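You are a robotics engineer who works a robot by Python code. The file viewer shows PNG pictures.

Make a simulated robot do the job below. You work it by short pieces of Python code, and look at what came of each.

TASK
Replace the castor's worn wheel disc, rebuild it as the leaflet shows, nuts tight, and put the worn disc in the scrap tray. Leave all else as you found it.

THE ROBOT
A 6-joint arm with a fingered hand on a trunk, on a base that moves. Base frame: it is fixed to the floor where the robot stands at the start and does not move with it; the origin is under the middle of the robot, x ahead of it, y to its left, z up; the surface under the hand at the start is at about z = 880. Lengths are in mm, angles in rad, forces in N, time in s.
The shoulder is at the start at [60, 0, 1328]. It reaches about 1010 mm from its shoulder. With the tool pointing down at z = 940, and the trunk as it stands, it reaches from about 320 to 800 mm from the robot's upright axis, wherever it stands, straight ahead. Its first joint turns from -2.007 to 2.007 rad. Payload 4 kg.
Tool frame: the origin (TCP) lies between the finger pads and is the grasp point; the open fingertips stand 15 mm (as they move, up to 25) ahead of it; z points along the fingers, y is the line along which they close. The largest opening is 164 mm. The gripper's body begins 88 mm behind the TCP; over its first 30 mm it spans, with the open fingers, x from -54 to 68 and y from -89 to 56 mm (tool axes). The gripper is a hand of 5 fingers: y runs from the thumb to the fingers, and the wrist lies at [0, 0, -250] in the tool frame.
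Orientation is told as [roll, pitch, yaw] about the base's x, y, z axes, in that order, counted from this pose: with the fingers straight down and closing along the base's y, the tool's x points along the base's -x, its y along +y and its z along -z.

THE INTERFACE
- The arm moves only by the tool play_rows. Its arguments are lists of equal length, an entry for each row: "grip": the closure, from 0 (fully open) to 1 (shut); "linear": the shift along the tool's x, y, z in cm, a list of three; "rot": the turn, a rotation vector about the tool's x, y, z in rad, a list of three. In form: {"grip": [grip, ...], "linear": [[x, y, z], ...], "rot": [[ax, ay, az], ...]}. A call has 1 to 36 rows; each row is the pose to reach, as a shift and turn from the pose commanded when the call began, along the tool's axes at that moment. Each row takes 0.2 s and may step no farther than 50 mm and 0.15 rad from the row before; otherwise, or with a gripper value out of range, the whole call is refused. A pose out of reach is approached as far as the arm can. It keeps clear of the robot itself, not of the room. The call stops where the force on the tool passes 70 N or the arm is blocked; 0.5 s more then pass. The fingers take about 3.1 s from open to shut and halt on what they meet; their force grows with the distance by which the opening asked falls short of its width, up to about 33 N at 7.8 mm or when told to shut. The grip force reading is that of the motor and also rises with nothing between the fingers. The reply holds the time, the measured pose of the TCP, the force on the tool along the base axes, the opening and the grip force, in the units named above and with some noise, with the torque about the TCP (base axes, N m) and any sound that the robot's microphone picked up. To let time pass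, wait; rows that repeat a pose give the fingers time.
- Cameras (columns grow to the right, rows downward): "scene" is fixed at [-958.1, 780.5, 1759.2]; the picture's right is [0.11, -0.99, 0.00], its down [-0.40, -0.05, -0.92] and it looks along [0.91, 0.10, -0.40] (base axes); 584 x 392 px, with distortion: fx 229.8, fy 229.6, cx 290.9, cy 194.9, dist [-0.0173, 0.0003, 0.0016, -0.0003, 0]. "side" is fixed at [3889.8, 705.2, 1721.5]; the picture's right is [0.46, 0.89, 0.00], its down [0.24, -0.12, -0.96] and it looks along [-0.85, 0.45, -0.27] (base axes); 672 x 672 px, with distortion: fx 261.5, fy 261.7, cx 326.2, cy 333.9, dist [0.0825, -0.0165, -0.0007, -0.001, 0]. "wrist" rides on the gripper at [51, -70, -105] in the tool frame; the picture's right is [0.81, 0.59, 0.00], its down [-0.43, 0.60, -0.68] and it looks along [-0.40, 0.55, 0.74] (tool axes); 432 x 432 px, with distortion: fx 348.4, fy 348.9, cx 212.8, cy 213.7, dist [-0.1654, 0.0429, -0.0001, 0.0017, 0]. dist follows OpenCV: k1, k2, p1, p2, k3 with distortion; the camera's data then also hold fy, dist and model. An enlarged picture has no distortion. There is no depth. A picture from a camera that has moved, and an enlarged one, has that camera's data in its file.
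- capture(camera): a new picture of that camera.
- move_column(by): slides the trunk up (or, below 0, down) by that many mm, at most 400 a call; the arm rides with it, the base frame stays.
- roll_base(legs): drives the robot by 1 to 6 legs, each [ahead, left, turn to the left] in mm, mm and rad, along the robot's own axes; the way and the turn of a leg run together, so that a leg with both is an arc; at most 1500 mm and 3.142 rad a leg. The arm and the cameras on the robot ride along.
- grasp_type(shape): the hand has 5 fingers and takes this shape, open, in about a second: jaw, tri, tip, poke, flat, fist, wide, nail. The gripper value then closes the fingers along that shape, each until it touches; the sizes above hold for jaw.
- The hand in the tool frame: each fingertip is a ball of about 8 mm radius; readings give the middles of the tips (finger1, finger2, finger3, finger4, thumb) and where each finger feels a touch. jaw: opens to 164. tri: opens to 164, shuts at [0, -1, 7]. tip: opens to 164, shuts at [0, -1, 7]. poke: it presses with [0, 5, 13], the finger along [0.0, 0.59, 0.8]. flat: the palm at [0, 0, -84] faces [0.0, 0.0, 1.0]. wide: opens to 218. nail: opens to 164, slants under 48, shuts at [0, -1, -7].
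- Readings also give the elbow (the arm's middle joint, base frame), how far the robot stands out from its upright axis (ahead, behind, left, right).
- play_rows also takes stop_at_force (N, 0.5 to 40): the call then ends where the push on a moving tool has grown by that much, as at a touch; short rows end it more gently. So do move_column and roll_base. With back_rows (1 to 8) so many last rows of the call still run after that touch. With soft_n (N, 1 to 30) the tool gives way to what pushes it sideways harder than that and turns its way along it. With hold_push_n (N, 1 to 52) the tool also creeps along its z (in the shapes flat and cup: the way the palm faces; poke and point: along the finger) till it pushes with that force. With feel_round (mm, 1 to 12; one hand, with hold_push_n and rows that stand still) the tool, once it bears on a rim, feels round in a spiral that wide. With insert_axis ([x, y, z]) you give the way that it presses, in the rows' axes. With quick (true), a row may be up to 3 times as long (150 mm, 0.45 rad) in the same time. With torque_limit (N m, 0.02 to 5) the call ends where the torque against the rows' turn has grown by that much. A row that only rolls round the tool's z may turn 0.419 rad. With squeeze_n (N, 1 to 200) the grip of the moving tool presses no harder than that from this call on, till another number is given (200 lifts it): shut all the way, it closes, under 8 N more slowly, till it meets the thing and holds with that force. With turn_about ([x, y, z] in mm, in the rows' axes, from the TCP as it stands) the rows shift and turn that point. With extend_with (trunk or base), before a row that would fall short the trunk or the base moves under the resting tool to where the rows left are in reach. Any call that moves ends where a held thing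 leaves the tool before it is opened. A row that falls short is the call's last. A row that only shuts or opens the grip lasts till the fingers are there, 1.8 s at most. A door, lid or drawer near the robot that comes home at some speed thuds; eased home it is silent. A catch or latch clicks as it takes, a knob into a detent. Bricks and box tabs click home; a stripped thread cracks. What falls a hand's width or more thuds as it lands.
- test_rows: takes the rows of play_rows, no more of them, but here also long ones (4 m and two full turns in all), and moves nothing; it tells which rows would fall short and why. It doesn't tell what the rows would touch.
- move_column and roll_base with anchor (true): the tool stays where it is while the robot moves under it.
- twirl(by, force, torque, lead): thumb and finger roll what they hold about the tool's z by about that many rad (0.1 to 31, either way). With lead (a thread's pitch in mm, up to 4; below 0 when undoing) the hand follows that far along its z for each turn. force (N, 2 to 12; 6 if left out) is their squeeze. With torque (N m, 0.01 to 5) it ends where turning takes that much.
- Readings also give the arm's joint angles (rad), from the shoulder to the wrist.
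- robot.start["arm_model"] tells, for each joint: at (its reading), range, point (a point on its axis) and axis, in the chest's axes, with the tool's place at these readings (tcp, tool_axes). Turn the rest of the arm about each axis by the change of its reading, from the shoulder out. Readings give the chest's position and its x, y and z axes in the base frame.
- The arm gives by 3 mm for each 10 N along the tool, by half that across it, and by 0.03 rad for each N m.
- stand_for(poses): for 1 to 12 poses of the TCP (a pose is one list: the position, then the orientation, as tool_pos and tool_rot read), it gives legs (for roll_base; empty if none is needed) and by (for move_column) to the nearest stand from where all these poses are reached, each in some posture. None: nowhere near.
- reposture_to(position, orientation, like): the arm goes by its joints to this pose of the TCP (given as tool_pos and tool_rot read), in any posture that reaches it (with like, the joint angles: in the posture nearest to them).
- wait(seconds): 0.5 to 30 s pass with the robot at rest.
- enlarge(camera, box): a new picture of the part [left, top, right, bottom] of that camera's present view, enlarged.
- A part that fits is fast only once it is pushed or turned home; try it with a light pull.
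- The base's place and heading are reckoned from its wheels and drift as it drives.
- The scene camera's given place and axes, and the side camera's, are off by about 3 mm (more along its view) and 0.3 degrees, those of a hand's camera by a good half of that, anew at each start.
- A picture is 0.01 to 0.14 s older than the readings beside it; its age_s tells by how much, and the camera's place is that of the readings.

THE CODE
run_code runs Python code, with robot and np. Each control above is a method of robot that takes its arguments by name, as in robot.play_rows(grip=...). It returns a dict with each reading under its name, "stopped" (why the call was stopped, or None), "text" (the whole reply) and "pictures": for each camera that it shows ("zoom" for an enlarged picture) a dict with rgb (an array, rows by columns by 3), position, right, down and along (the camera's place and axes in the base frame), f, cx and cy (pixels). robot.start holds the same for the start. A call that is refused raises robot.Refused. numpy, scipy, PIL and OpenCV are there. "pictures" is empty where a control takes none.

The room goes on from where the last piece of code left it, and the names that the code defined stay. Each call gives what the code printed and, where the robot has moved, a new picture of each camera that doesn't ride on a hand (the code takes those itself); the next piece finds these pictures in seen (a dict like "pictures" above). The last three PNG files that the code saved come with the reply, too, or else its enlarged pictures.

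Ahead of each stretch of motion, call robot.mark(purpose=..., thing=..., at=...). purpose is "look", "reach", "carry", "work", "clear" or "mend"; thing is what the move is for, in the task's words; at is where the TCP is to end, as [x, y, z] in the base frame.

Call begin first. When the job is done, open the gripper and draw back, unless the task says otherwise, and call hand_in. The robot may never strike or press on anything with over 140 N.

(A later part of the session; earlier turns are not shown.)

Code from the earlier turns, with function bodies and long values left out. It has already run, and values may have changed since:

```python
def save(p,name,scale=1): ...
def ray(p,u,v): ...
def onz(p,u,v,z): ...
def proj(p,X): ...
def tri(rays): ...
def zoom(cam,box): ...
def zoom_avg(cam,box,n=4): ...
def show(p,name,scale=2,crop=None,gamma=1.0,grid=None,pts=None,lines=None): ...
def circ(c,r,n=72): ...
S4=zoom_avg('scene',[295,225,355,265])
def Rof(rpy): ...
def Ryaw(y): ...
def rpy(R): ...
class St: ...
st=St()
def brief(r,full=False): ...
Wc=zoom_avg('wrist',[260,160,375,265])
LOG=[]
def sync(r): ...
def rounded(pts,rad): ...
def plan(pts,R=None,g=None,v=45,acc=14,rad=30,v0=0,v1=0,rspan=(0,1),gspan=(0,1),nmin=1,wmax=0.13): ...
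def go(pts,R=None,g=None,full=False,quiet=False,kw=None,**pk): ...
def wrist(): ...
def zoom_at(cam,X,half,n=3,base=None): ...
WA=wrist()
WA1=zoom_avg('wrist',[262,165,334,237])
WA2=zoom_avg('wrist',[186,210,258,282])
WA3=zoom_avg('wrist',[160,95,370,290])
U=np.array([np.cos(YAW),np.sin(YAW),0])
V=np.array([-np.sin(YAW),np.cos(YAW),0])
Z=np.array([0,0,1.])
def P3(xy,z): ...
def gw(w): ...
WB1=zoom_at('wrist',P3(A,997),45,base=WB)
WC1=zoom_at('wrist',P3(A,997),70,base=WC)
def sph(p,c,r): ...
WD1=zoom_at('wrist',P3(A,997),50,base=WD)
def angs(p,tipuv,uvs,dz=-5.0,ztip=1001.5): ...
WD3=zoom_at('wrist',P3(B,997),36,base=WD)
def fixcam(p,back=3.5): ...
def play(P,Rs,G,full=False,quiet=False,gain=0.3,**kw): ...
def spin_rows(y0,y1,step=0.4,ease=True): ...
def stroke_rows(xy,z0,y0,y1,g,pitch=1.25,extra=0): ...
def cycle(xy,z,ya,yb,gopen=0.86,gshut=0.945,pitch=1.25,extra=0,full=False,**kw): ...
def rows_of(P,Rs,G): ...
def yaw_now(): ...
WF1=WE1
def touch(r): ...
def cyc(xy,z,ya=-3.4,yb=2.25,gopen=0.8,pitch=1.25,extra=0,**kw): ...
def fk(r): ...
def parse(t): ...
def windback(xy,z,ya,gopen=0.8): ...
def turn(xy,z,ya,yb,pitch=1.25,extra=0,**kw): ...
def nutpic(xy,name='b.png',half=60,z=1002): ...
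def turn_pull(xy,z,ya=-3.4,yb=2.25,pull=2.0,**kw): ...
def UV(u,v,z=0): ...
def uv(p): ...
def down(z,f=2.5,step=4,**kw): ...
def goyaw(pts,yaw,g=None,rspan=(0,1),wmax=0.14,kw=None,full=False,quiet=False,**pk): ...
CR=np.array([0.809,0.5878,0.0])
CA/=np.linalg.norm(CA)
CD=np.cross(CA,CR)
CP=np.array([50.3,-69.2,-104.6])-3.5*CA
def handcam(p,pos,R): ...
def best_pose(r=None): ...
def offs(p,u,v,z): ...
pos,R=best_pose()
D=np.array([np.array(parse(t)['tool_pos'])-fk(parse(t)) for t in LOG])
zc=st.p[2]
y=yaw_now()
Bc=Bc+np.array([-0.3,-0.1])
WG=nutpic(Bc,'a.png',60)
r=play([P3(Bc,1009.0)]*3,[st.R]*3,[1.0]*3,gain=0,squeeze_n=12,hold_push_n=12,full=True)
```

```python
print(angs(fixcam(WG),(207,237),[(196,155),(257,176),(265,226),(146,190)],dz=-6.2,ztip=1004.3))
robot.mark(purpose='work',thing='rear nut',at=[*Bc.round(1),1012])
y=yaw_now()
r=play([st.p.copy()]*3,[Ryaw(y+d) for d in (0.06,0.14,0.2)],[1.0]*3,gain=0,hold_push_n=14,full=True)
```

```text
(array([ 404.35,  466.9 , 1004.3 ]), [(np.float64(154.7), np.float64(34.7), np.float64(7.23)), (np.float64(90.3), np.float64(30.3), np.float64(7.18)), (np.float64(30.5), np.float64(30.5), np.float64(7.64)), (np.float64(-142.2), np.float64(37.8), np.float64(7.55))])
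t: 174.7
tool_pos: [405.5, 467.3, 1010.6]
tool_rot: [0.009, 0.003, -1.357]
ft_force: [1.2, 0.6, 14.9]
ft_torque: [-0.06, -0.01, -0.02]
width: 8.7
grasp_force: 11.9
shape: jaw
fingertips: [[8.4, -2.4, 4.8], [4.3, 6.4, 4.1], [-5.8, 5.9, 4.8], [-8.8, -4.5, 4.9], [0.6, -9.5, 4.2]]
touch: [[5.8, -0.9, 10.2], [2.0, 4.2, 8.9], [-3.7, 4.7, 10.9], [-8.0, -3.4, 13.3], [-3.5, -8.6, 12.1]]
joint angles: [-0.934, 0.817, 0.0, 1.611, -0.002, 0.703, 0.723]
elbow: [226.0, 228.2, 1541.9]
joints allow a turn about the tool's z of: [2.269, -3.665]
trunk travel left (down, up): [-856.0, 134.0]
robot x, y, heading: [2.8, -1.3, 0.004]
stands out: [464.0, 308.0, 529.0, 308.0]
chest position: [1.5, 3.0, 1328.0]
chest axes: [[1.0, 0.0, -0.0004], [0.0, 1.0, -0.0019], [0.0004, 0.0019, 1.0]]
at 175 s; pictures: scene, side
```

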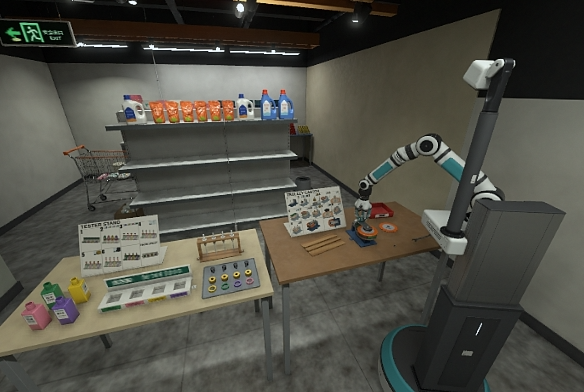

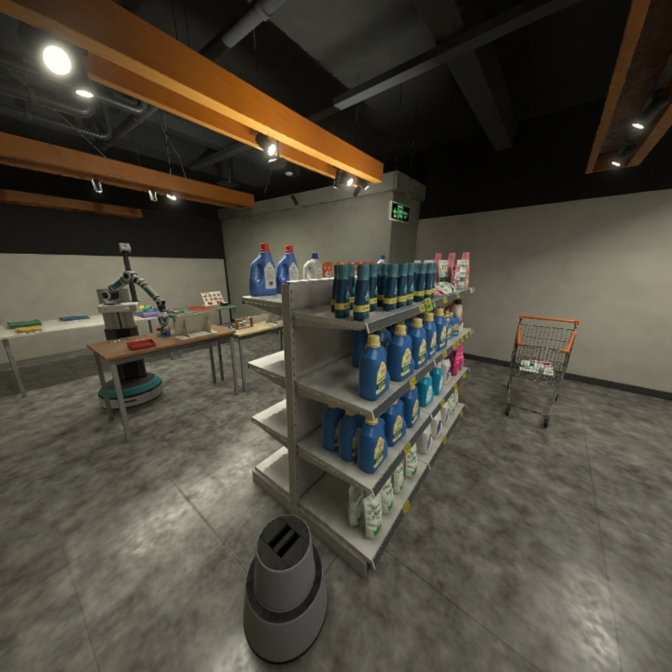

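```python
y=yaw_now()
P,Rs,G=stroke_rows(Bc,st.p[2],y,2.15,1.0,pitch=0)
r=play(P,Rs,G,gain=0,hold_push_n=7,squeeze_n=6); print(r.get('touch'),st.p)
r=windback(Bc,1011.6,-3.45)
WG=nutpic(Bc,'a.png',60)
```

```text
t 177.9 pos [403.3, 466.7, 1011.0] rot [0.004, 0.003, 2.151] F [-4.5, -2.6, 7.5] T [-0.03, 0.07, -0.03] w 7.7 gf 6.3 stop None
[[6.6, -2.8, 11.4], [1.8, 5.8, 11.1], [-5.8, 4.8, 13.1], [-7.4, -3.6, 11.6], None] [ 404.46941566  468.08742717 1008.75      ]
t 183.1 pos [405.8, 468.2, 1011.1] rot [-0.005, 0.003, 2.831] F [-0.8, -0.3, 1.1] T [-0.03, -0.01, 0.0] w 33.1 gf 0.0 stop None
   fk [ 404.   467.4 1012.7] cmd [ 404.5  468.1 1011.6]
at 183 s; pictures: scene, side, a.png
```

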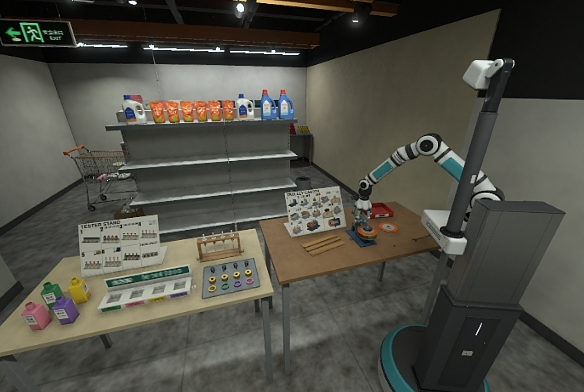

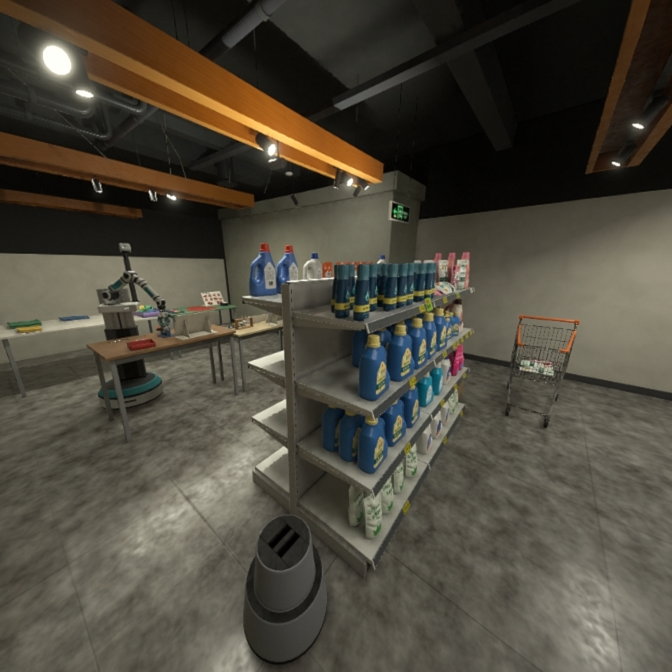

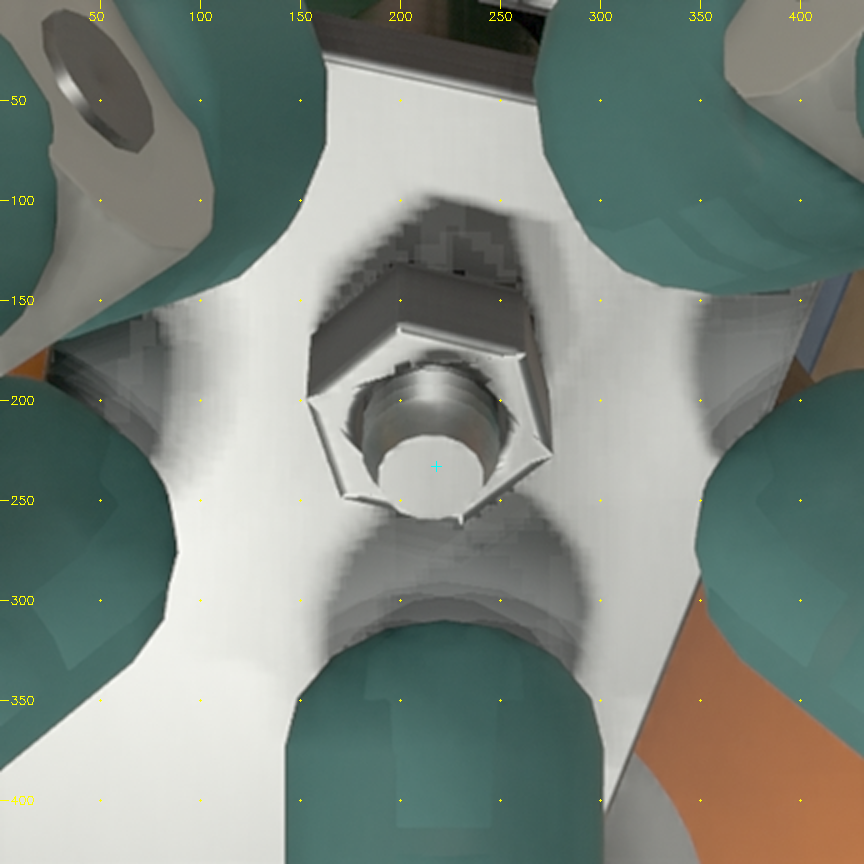

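```python
def protr(W1,c,tip):
    c0=onz(fixcam(W1),*tip,1004.3); o,d=ray(fixcam(W1),*c)
    t=((c0-o)[:2]@d[:2])/(d[:2]@d[:2]); return round(1004.3-(o+t*d)[2],2)
print(protr(WG,(215,213),(215,238.5)), offs(WG,215,238.5,1004.3))
Bc=Bc+np.array([-0.2,-0.2])
YA,YB=-3.45,2.15
r=turn(Bc,1010.6,YA,YB,pitch=0,hold_push_n=5,squeeze_n=6)
r=windback(Bc,1011.6,YA); WG=nutpic(Bc,'a.png',60)
r=turn(Bc,1010.8,YA,YB,pitch=0,hold_push_n=4,squeeze_n=6)
r=windback(Bc,1011.6,YA); WG2=nutpic(Bc,'b.png',60)
r=turn(Bc,1011.0,YA,YB,squeeze_n=6)
r=windback(Bc,1011.6,YA); WG3=nutpic(Bc,'c.png',60)
```

```text
4.96 [-2.01 -0.87]
t 189.2 pos [403.9, 469.3, 1014.6] rot [-0.006, -0.001, 2.148] F [-0.8, -1.5, 6.4] T [-0.02, 0.02, -0.02] w 5.0 gf 6.3 stop None
   fk [ 403.9  468.7 1017. ] cmd [ 404.3  467.9 1012.7] [None, [2.9, 7.5, 11.4], [-3.8, 4.6, 11.1], None, None]
t 194.0 pos [404.8, 465.7, 1011.6] rot [0.001, 0.0, 2.829] F [0.1, 0.0, 0.7] T [0.07, 0.0, -0.01] w 31.6 gf 0.0 stop None
   fk [ 403.9  465.8 1013.8] cmd [ 404.3  467.9 1011.6]
t 200.1 pos [403.9, 466.9, 1017.3] rot [-0.005, -0.002, 2.153] F [-3.4, -0.1, 5.2] T [0.03, 0.05, 0.0] w 6.5 gf 6.0 stop None
   fk [ 402.8  466.6 1017.9] cmd [ 404.3  467.9 1015.7] [[6.0, -2.5, 11.2], None, [-3.9, 4.4, 10.9], [-5.7, -2.3, 10.1], None]
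t 204.8 pos [405.6, 467.7, 1010.2] rot [-0.001, -0.002, 2.831] F [0.7, -1.0, 1.8] T [0.0, 0.06, 0.01] w 32.8 gf 0.0 stop None
   fk [ 403.6  467.2 1011.6] cmd [ 404.3  467.9 1011.6]
t 209.7 pos [404.7, 469.2, 1013.8] rot [-0.005, -0.007, 2.156] F [-3.3, 3.8, 4.2] T [0.02, 0.03, 0.0] w 14.2 gf 4.7 stop None
   fk [ 403.9  468.4 1015.5] cmd [ 404.3  467.9 1012.1] [None, [4.8, 6.5, 7.9], [-4.7, 6.3, 7.7], [-6.1, -0.7, 6.8], [-0.4, -5.6, 6.9]]
t 215.0 pos [406.6, 462.9, 1010.5] rot [0.004, 0.0, 2.837] F [4.8, -9.0, -0.9] T [-0.09, -0.11, 0.26] w 33.2 gf 0.0 stop None
   fk [ 405.5  462.  1011.2] cmd [ 404.3  467.9 1011.6]
at 215 s; pictures: scene, side, a.png, b.png, c.png
```

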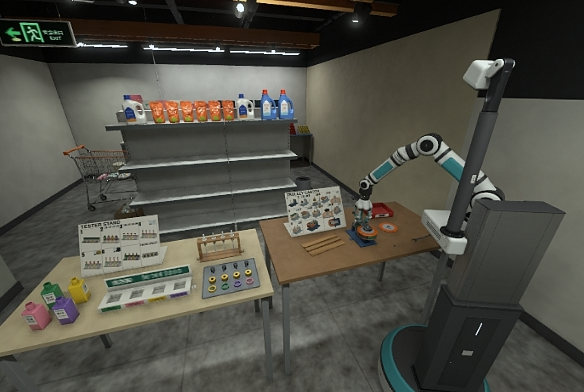

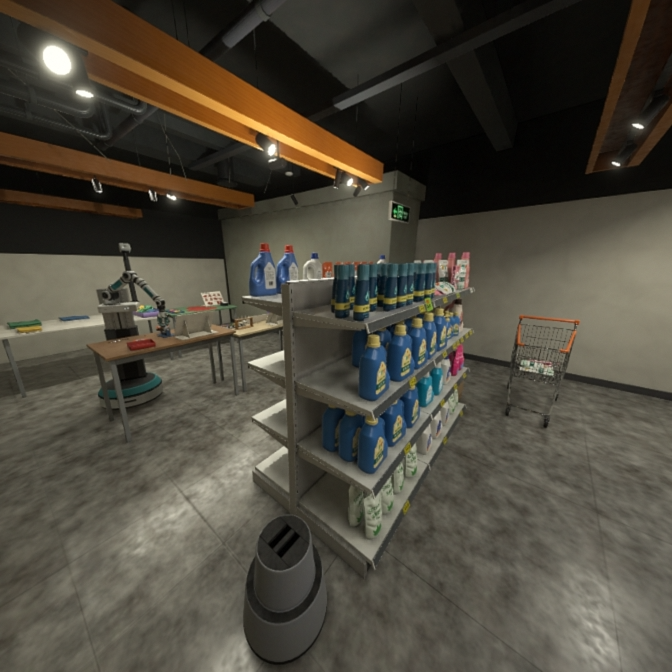

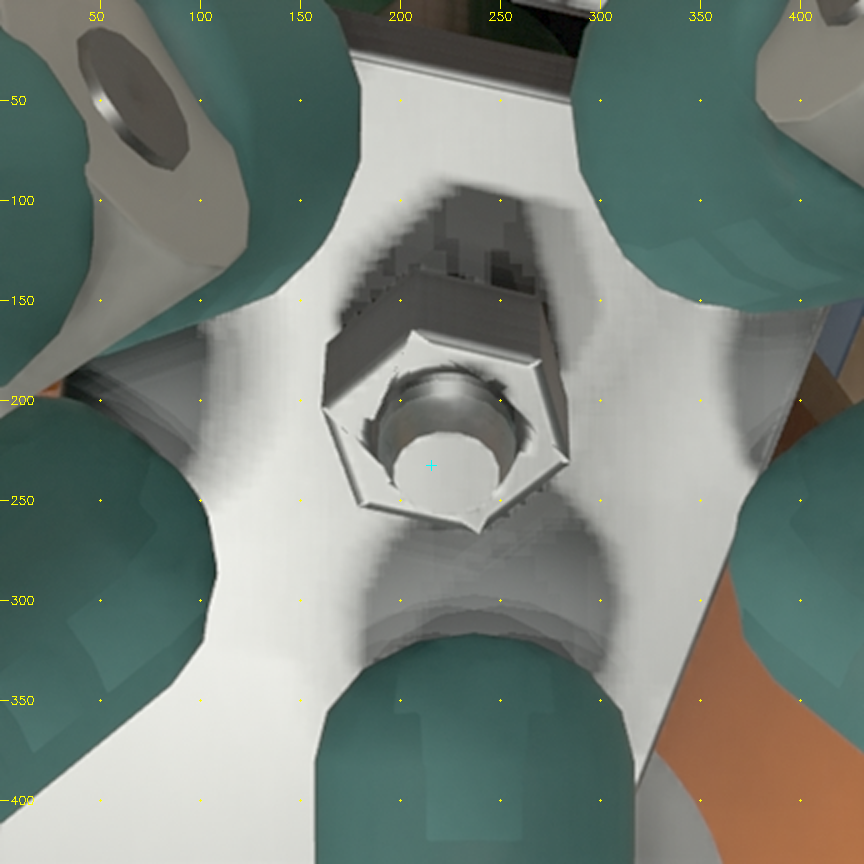

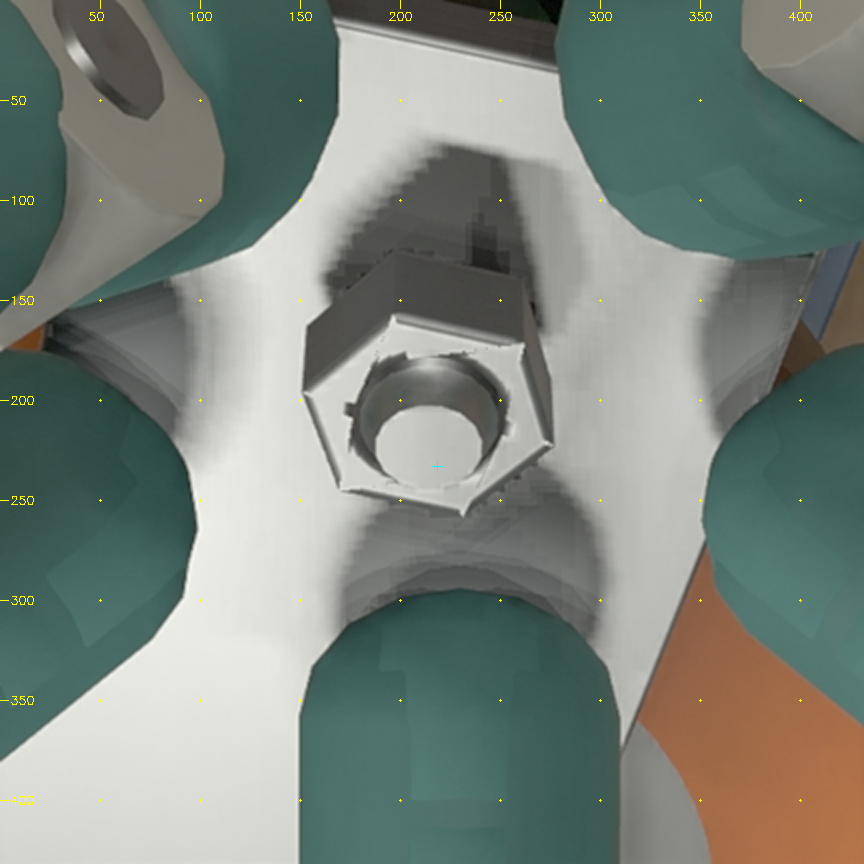

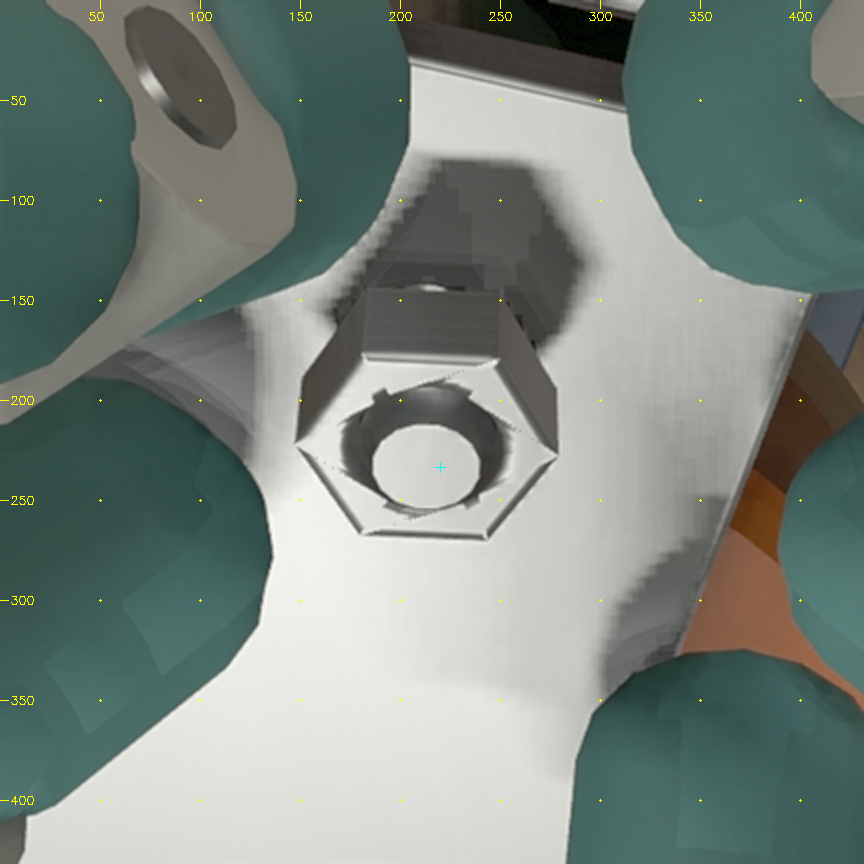

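```python
robot.mark(purpose='mend',thing='rear nut',at=[*Bc.round(1),1013])
r=play([P3(Bc,1014),P3(Bc,1015.5),P3(Bc,1014),P3(Bc,1012.6)],[st.R]*4,[0.8,0.8,0.84,0.85],gain=0); print(fk(r),r.get('touch'))
WG=nutpic(Bc,'a.png',60)
```

```text
t 216.3 pos [404.9, 464.7, 1011.2] rot [0.009, 0.0, 2.839] F [0.6, -11.3, 1.8] T [-0.23, 0.01, 0.19] w 28.1 gf 5.0 stop None
[ 404.64126643  462.5495143  1013.330996  ] [None, None, [-4.8, 25.6, 15.4], [-8.3, -3.6, 7.6], [0.2, -10.6, 7.1]]
at 216 s; pictures: scene, side, a.png
```

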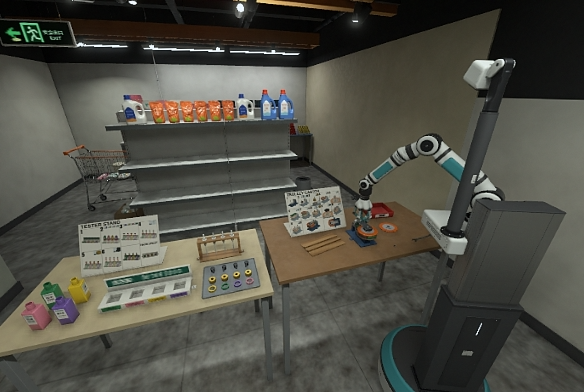

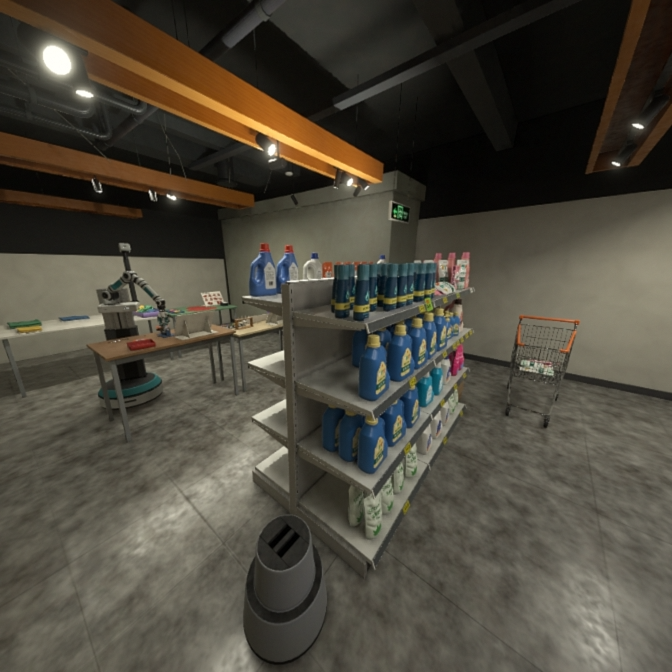

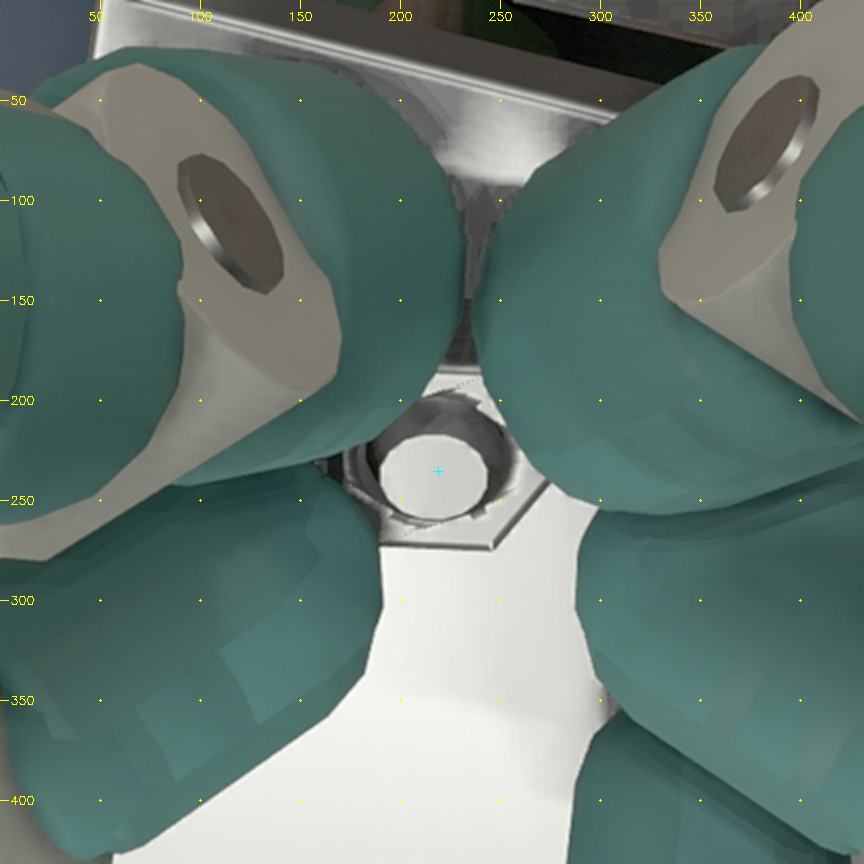

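```python
r=play([P3(Bc+[0,-2],1014),P3(Bc+[0,-2],1018),P3(Bc,1022)],[st.R]*3,[0.76,0.76,0.8],gain=0); print(fk(r),r.get('touch'))
r=play([P3(Bc,1020),P3(Bc,1016),P3(Bc,1013),P3(Bc,1012.3)],[st.R]*4,[0.85]*4,gain=0); print(fk(r),r.get('touch'),r['fingertips'])
WG=nutpic(Bc,'a.png',60)
```

```text
t 217.4 pos [404.5, 468.2, 1020.5] rot [-0.003, 0.003, 2.837] F [-0.5, 0.2, -0.4] T [-0.01, 0.01, -0.02] w 31.8 gf 0.1 stop None
[ 402.66273449  466.9291395  1021.96870027] None
t 218.9 pos [405.2, 467.3, 1011.9] rot [-0.003, 0.003, 2.837] F [-0.6, 0.1, -0.4] T [-0.04, -0.01, 0.02] w 25.3 gf 0.0 stop None
[ 402.73258051  465.90437388 1012.42203171] None [[19.2, -6.1, 7.3], [12.1, 16.6, 6.0], [-11.7, 16.2, 6.6], [-19.1, -6.2, 4.8], [0.8, -20.5, 6.7]]
at 219 s; pictures: scene, side, a.png
```

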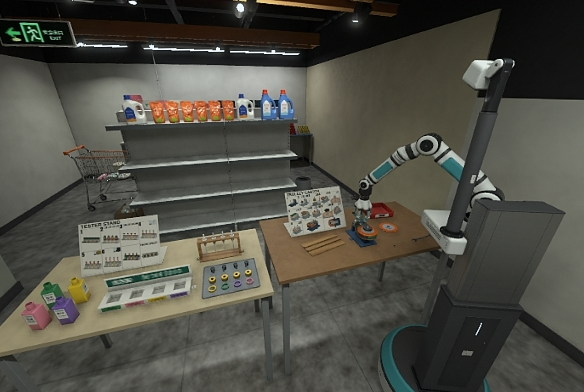

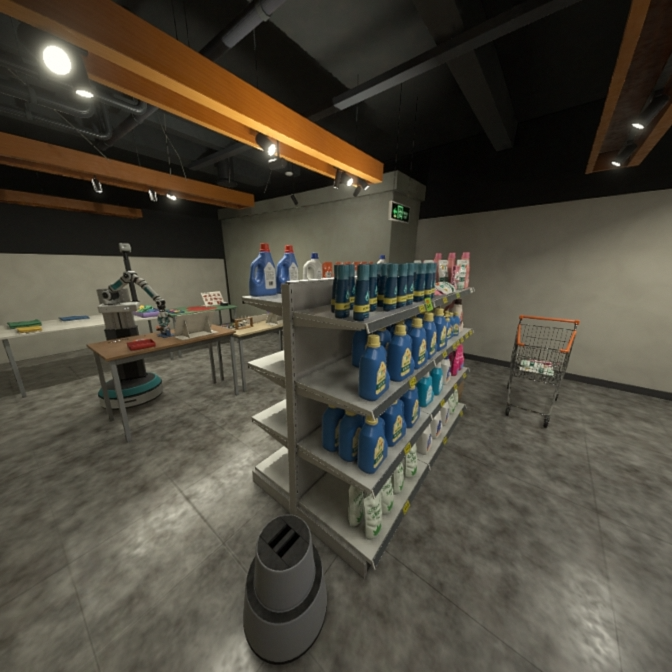

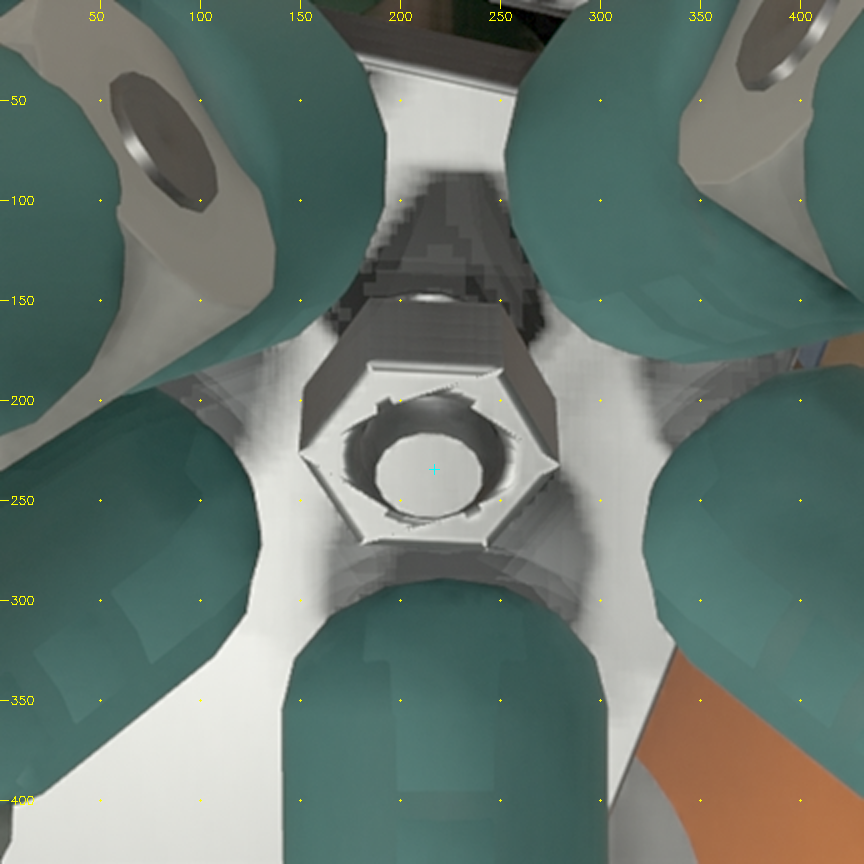

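```python
robot.mark(purpose='work',thing='rear nut',at=[*Bc.round(1),1016])
Bc=Bc+np.array([-0.1,0.2])
r=turn(Bc,1012.0,YA,YB,squeeze_n=6)
r=windback(Bc,1013.0,YA,gopen=0.85); WG=nutpic(Bc,'a.png',60)
r=turn_pull(Bc,1013.0,YA,YB,squeeze_n=6); WG2=nutpic(Bc,'b.png',60)
```

```text
t 223.1 pos [405.0, 468.0, 1013.3] rot [-0.002, 0.001, 2.153] F [-3.3, 0.3, 1.4] T [-0.02, 0.03, 0.03] w 9.4 gf 6.0 stop None
   fk [ 402.9  466.3 1013.6] cmd [ 404.2  468.1 1013.1] [[6.7, -2.6, 7.1], [5.3, 5.7, 6.9], [-2.3, 7.1, 7.3], [-7.1, -1.5, 7.4], [0.0, -6.8, 7.8]]
t 227.6 pos [404.4, 467.6, 1012.0] rot [-0.005, 0.001, 2.833] F [-0.5, 0.0, -0.4] T [-0.01, 0.01, 0.04] w 24.5 gf 0.0 stop None
   fk [ 402.2  466.3 1012.5] cmd [ 404.2  468.1 1013. ]
t 232.1 pos [405.2, 466.8, 1016.5] rot [-0.002, 0.004, 2.154] F [1.2, 1.1, -0.8] T [-0.02, -0.02, -0.01] w 8.4 gf 6.0 stop None
   fk [ 403.2  466.5 1017.7] cmd [ 404.2  468.1 1016.1] [[5.7, -2.6, 7.3], [3.4, 7.2, 6.3], [-6.5, 4.1, 8.2], [-7.8, -2.9, 8.7], [-1.5, -7.9, 7.1]]
at 232 s; pictures: scene, side, a.png, b.png
```

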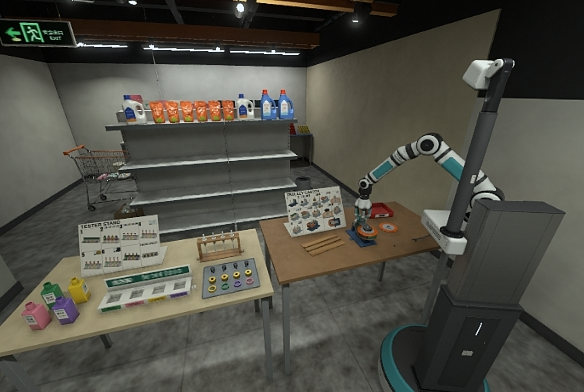

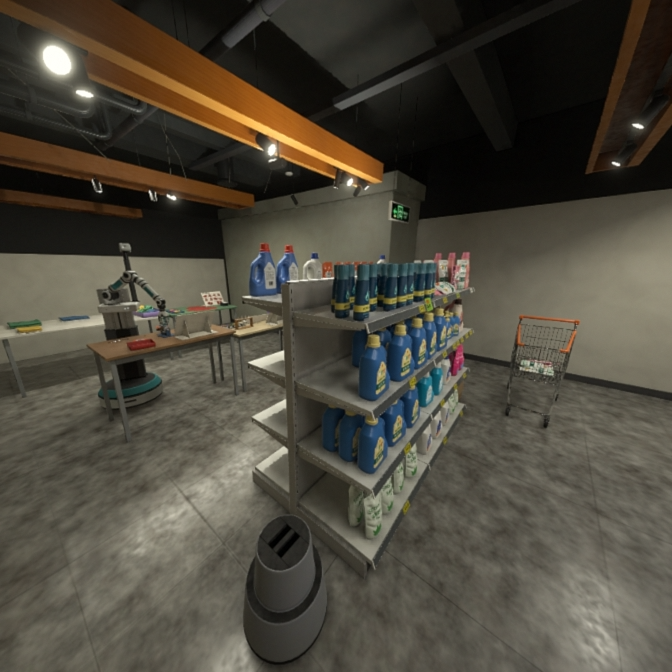

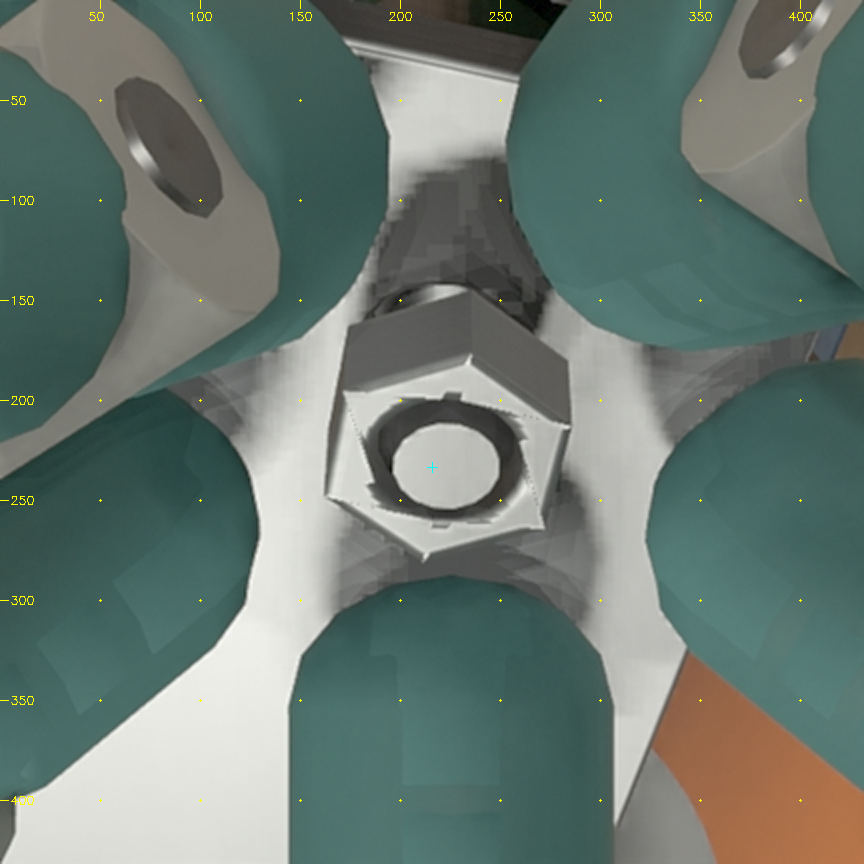

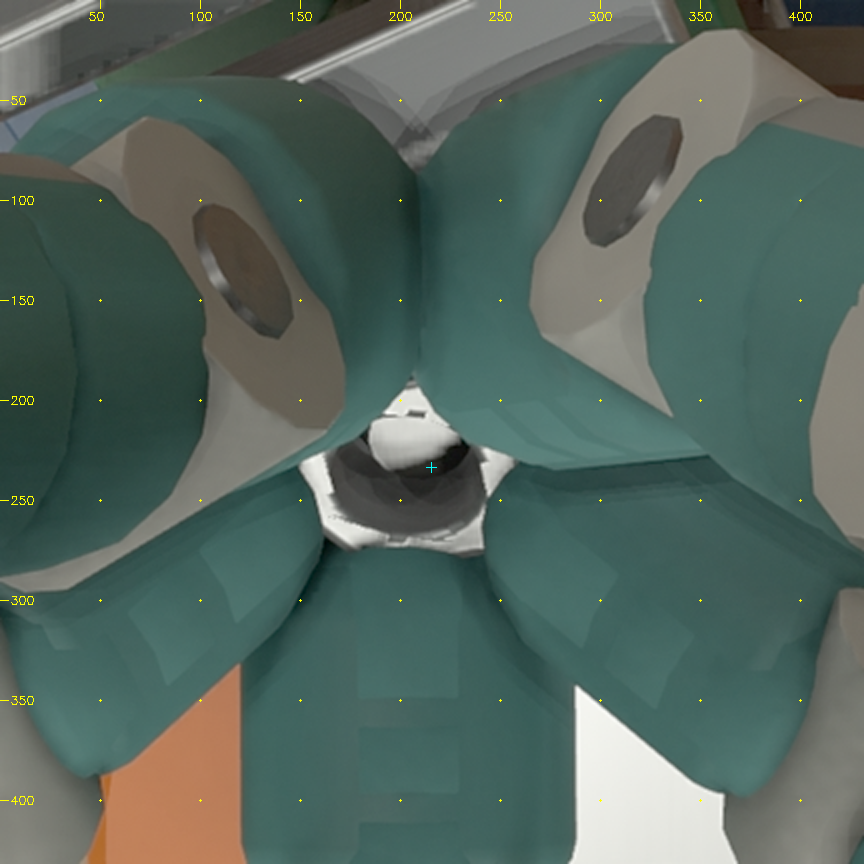

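```python
for back in (3.5,0,-2,-4):
    fx=lambda p: fixcam(p,back)
    print(back,tri([ray(fx(WA1),221,264.5),ray(fx(WB1),201,239.5),ray(fx(WC1),224.5,231),ray(fx(WD1),184,259),ray(fx(WF1),222.5,248)]),tri([ray(fx(WA2),215,261.5),ray(fx(WD3),186,273.5)]))
A=np.array([332.9,437.5]); B=np.array([404.7,467.7])
N2=UV(445,108)[:2]
robot.mark(purpose='carry',thing='rear nut',at=[*N2.round(1),897])
r=goyaw([P3(st.p,1052),P3(N2,1042),P3(N2,905)],0.4,rad=[25,70],rspan=(0.1,0.95),v=40,acc=10,v1=4,quiet=True)
r=down(892,2.5,3); print(r.get('touch'),fk(r),st.p)
robot.mark(purpose='clear',thing='rear nut',at=[*N2.round(1),930])
r=play([st.p.copy(),st.p+Z*1],[st.R]*2,[0.87,0.82],gain=0)
W=wrist(); WN2=zoom_at('wrist',P3(N2,884),50,base=W); show(fixcam(WN2),'a.png',2,grid=50,gamma=0.6,pts=[P3(N2,884)])
```

```text
3.5 (array([ 332.96203738,  437.43201619, 1004.56788119]), [0.79, 0.98, 1.06, 0.5, 0.4]) (array([ 406.44714454,  469.2819964 , 1004.90343234]), [0.24, 0.24])
0 (array([ 333.11989763,  437.39619201, 1004.90840143]), [0.67, 1.02, 1.22, 0.64, 0.8]) (array([ 406.255678  ,  468.75046233, 1004.40605253]), [0.12, 0.12])
-2 (array([ 333.21010348,  437.37572106, 1005.10298442]), [0.94, 1.11, 1.31, 0.72, 1.03]) (array([ 406.14626856,  468.44672859, 1004.1218355 ]), [0.32, 0.32])
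-4 (array([ 333.30030934,  437.3552501 , 1005.29756741]), [1.32, 1.25, 1.41, 0.81, 1.26]) (array([ 406.03685911,  468.14299484, 1003.83761847]), [0.53, 0.53])
t 237.7 pos [370.8, 272.0, 895.2] rot [-0.003, -0.002, 0.406] F [-0.3, 0.2, 0.3] T [-0.01, 0.0, -0.01] w 9.3 gf 6.0 stop stopped in row 5: the force on the tool changed by as much as was asked; the commanded pose now lies on the row's line, as far along as the tool got
[[6.3, -3.5, 8.2], [3.4, 5.3, 7.3], [-5.2, 5.4, 6.7], [-6.6, -1.6, 7.8], [-1.5, -7.2, 6.0]] [367.7654013  270.51242128 896.89715084] [367.81496136 272.76574968 895.185     ]
t 239.3 pos [369.4, 272.3, 897.1] rot [-0.001, -0.002, 0.406] F [0.0, 0.1, -0.3] T [0.0, -0.02, 0.02] w 29.0 gf 0.0 stop None
at 239 s; pictures: scene, side, a.png
```

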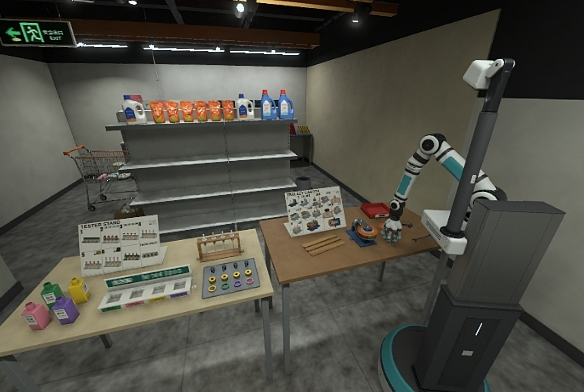

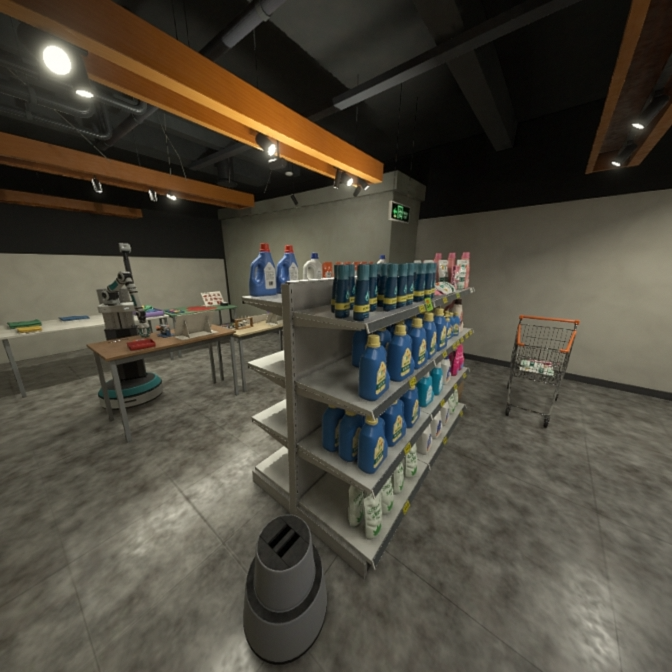

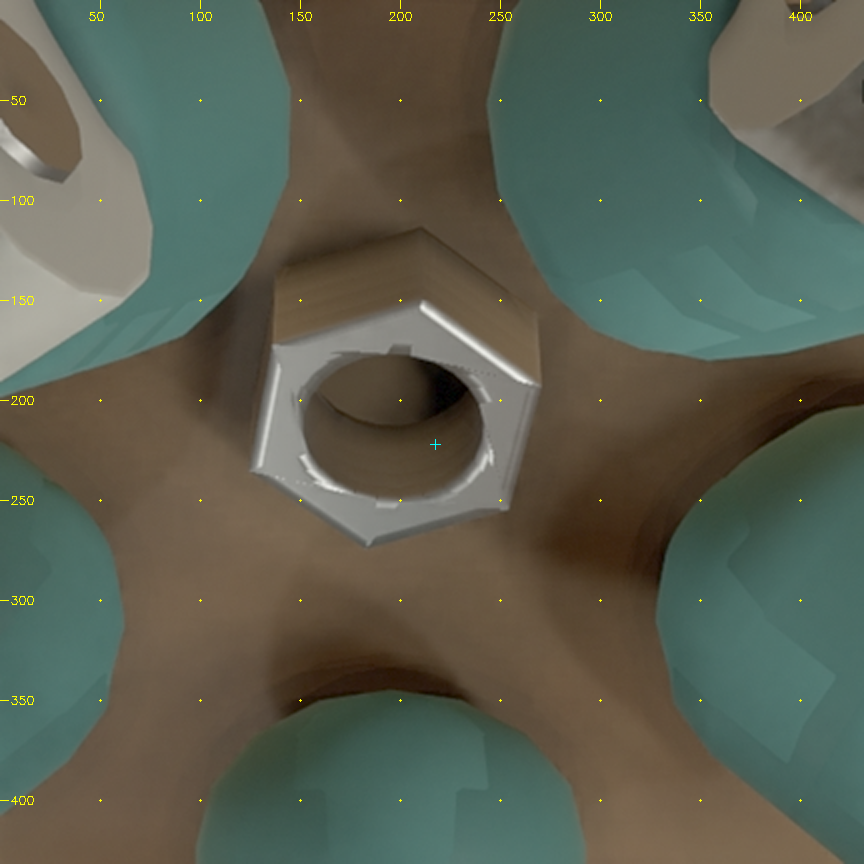

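```python
from scipy.optimize import least_squares
N2=np.array([369.8,272.1])
def fitcirc(p,uvs,c=None,z=None,r=None,x0=None):
    def un(x):
        x=list(x); cc=np.array(c,float) if c is not None else np.array([x.pop(0),x.pop(0)])
        zz=z if z is not None else x.pop(0); rr=r if r is not None else x.pop(0); return cc,zz,rr
    def res(x):
        cc,zz,rr=un(x); return [np.linalg.norm(onz(p,u,v,zz)[:2]-cc)-rr for u,v in uvs]
    z0=z if z is not None else (x0 or 970); Q=np.array([onz(p,u,v,z0)[:2] for u,v in uvs])
    x=([] if c is not None else list(Q.mean(0)))+([] if z is not None else [z0])+([] if r is not None else [np.linalg.norm(Q-Q.mean(0),axis=1).mean()])
    s=least_squares(res,x); cc,zz,rr=un(s.x); return cc.round(2),round(float(zz),2),round(float(rr),2),round(float(np.abs(s.fun).max()),2)
Wf=fixcam(WA3); Aw=onz(fixcam(WA1),221,264.5,1004.3)[:2]; print(Aw)
print('grey',fitcirc(Wf,[(164,203),(200,138.5),(250,115.5),(283,113),(330,126),(367,180),(360,215)],c=Aw))
print('washer top',fitcirc(Wf,[(202,210),(225,178),(250,166),(280,162.5),(320,174),(343,210)],c=Aw))
print('spare',fitcirc(fixcam(Wc),[(91.5,245),(140,175),(230,143),(290,158),(324,210),(290,272),(180,310),(120,292)],z=887))
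lines=[circ(P3(Aw,977),39.5),circ(P3(Aw,974),62.5),circ(P3(Aw,987.5),27),circ(P3(Aw,984),27)]
show(Wf,'a.png',2.5,gamma=0.6,lines=lines)
for n,uvp in dict(nl=(181,367),r1=(221,346),r2=(263,315)).items(): print(n,onz(Wf,*uvp,879).round(1),uv(onz(Wf,*uvp,879)))
for n,uvp in dict(far_l=(49,193),front_l=(171,308),front_r=(492,182),far_r=(358,82)).items(): print(n,onz(S4,*uvp,880).round(1),uv(onz(S4,*uvp,880)))
for n,uvp in dict(r1a=(86,208),r1b=(95,218),r1c=(410,104),r1d=(400,95),r2a=(121,241),r2b=(131,251),r2c=(448,132),r2d=(438,122)).items(): print(n,onz(S4,*uvp,894).round(1),uv(onz(S4,*uvp,894)))
```

```text
[332.792282   438.76406018]
grey (array([332.79, 438.76]), 971.83, 42.86, 1.03)
washer top (array([332.79, 438.76]), 984.76, 29.12, 1.02)
spare (array([529.65, 246.27]), 887.0, 41.95, 1.14)
nl [419.2 653.7 879. ] [640.7 438.9]
r1 [385.2 639.4 879. ] [603.8 438.9]
r2 [350.1 615.9 879. ] [562.3 431. ]
far_l [257.3 859.9 880. ] [571.8 691.8]
front_l [149.1 777.1 880. ] [439.9 657.7]
front_r [302.5 569.3 880. ] [500.4 406.6]
far_r [413.5 651.6 880. ] [634.6 439.1]
r1a [224.6 833.8 894. ] [531.6 680.5]
r1b [214.8 827.5 894. ] [520.1 678.5]
r1c [368.  619.4 894. ] [580.2 427.2]
r1d [378.5 625.5 894. ] [592.2 428.7]
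r2a [193. 810. 894.] [493.2 670.9]
r2b [183.7 803.3 894. ] [482.  668.4]
r2c [336.9 596.3 894. ] [542.5 418. ]
r2d [348.1 602.  894. ] [555.1 418.9]
at 239 s; pictures: a.png
```

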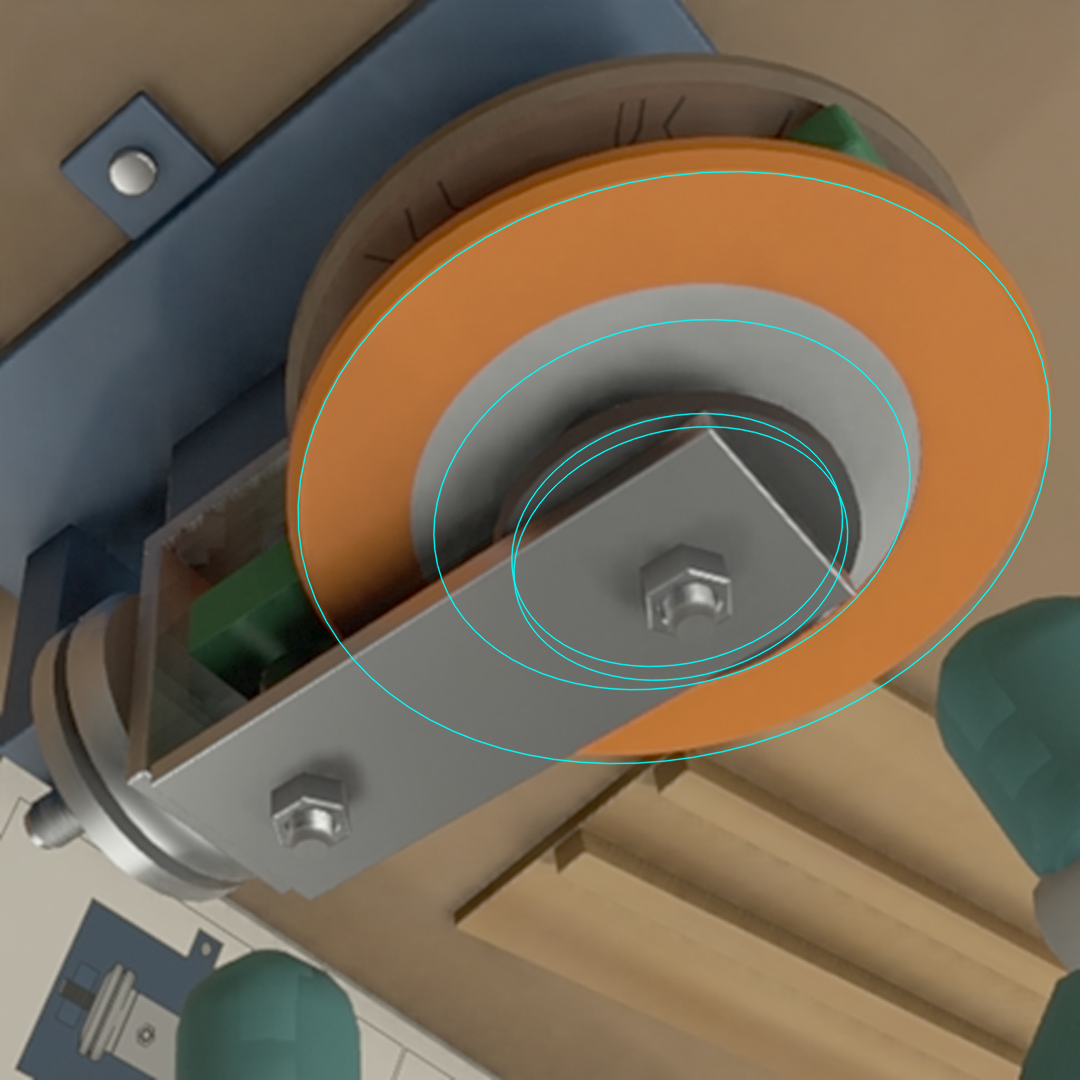

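```python
WAf=fixcam(WA)
print('leaflet',uv(onz(WAf,159.5,234,879)),uv(onz(WAf,322,340,879)))
GP=P3(A,0)+45*U+2.9*V
robot.mark(purpose='reach',thing='top plate',at=[*GP[:2].round(1),999])
r=go([P3(N2,1000),P3(N2,1040)+25*V],g=0.4,gspan=(0.15,1),rad=40,quiet=True)
r=robot.grasp_type(shape='tri'); st.last=r; st.g=0
r=goyaw([P3(GP,1065),P3(GP,1030)],0.398,g=gw(62),rad=40,nmin=10,full=True)
WH=wrist(); show(fixcam(WH),'a.png',2,grid=50,gamma=0.6,pts=[P3(A,1004.3),P3(B,1004.3)])
SB=zoom_at('scene',P3(A,1010),18); show(SB,'b.png',2,grid=50,gamma=0.7)
```

```text
leaflet [688.2 299.3] [677.7 726.9]
t: 244.7
tool_pos: [373.5, 459.3, 1031.4]
tool_rot: [0.004, -0.005, 0.397]
ft_force: [-0.2, 0.1, 0.3]
ft_torque: [0.03, -0.03, 0.01]
width: 66.0
grasp_force: 3.4
shape: tri
fingertips: [[112.8, -36.1, -11.7], [24.4, 32.4, 6.5], [-25.2, 33.9, 6.0], [-111.8, -37.3, -10.6], [-0.3, -40.6, 6.3]]
joint angles: [-0.967, 0.717, 0.0, 1.726, 0.005, 0.691, -1.004]
elbow: [209.3, 215.0, 1565.7]
joints allow a turn about the tool's z of: [4.014, -1.92]
trunk travel left (down, up): [-856.0, 134.0]
robot x, y, heading: [2.8, -1.3, 0.004]
stands out: [504.0, 308.0, 537.0, 308.0]
chest position: [0.7, 4.4, 1328.1]
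chest axes: [[1.0, 0.0, -0.0009], [0.0, 1.0, -0.0027], [0.0009, 0.0027, 1.0]]
at 245 s; pictures: scene, side, a.png, b.png
```

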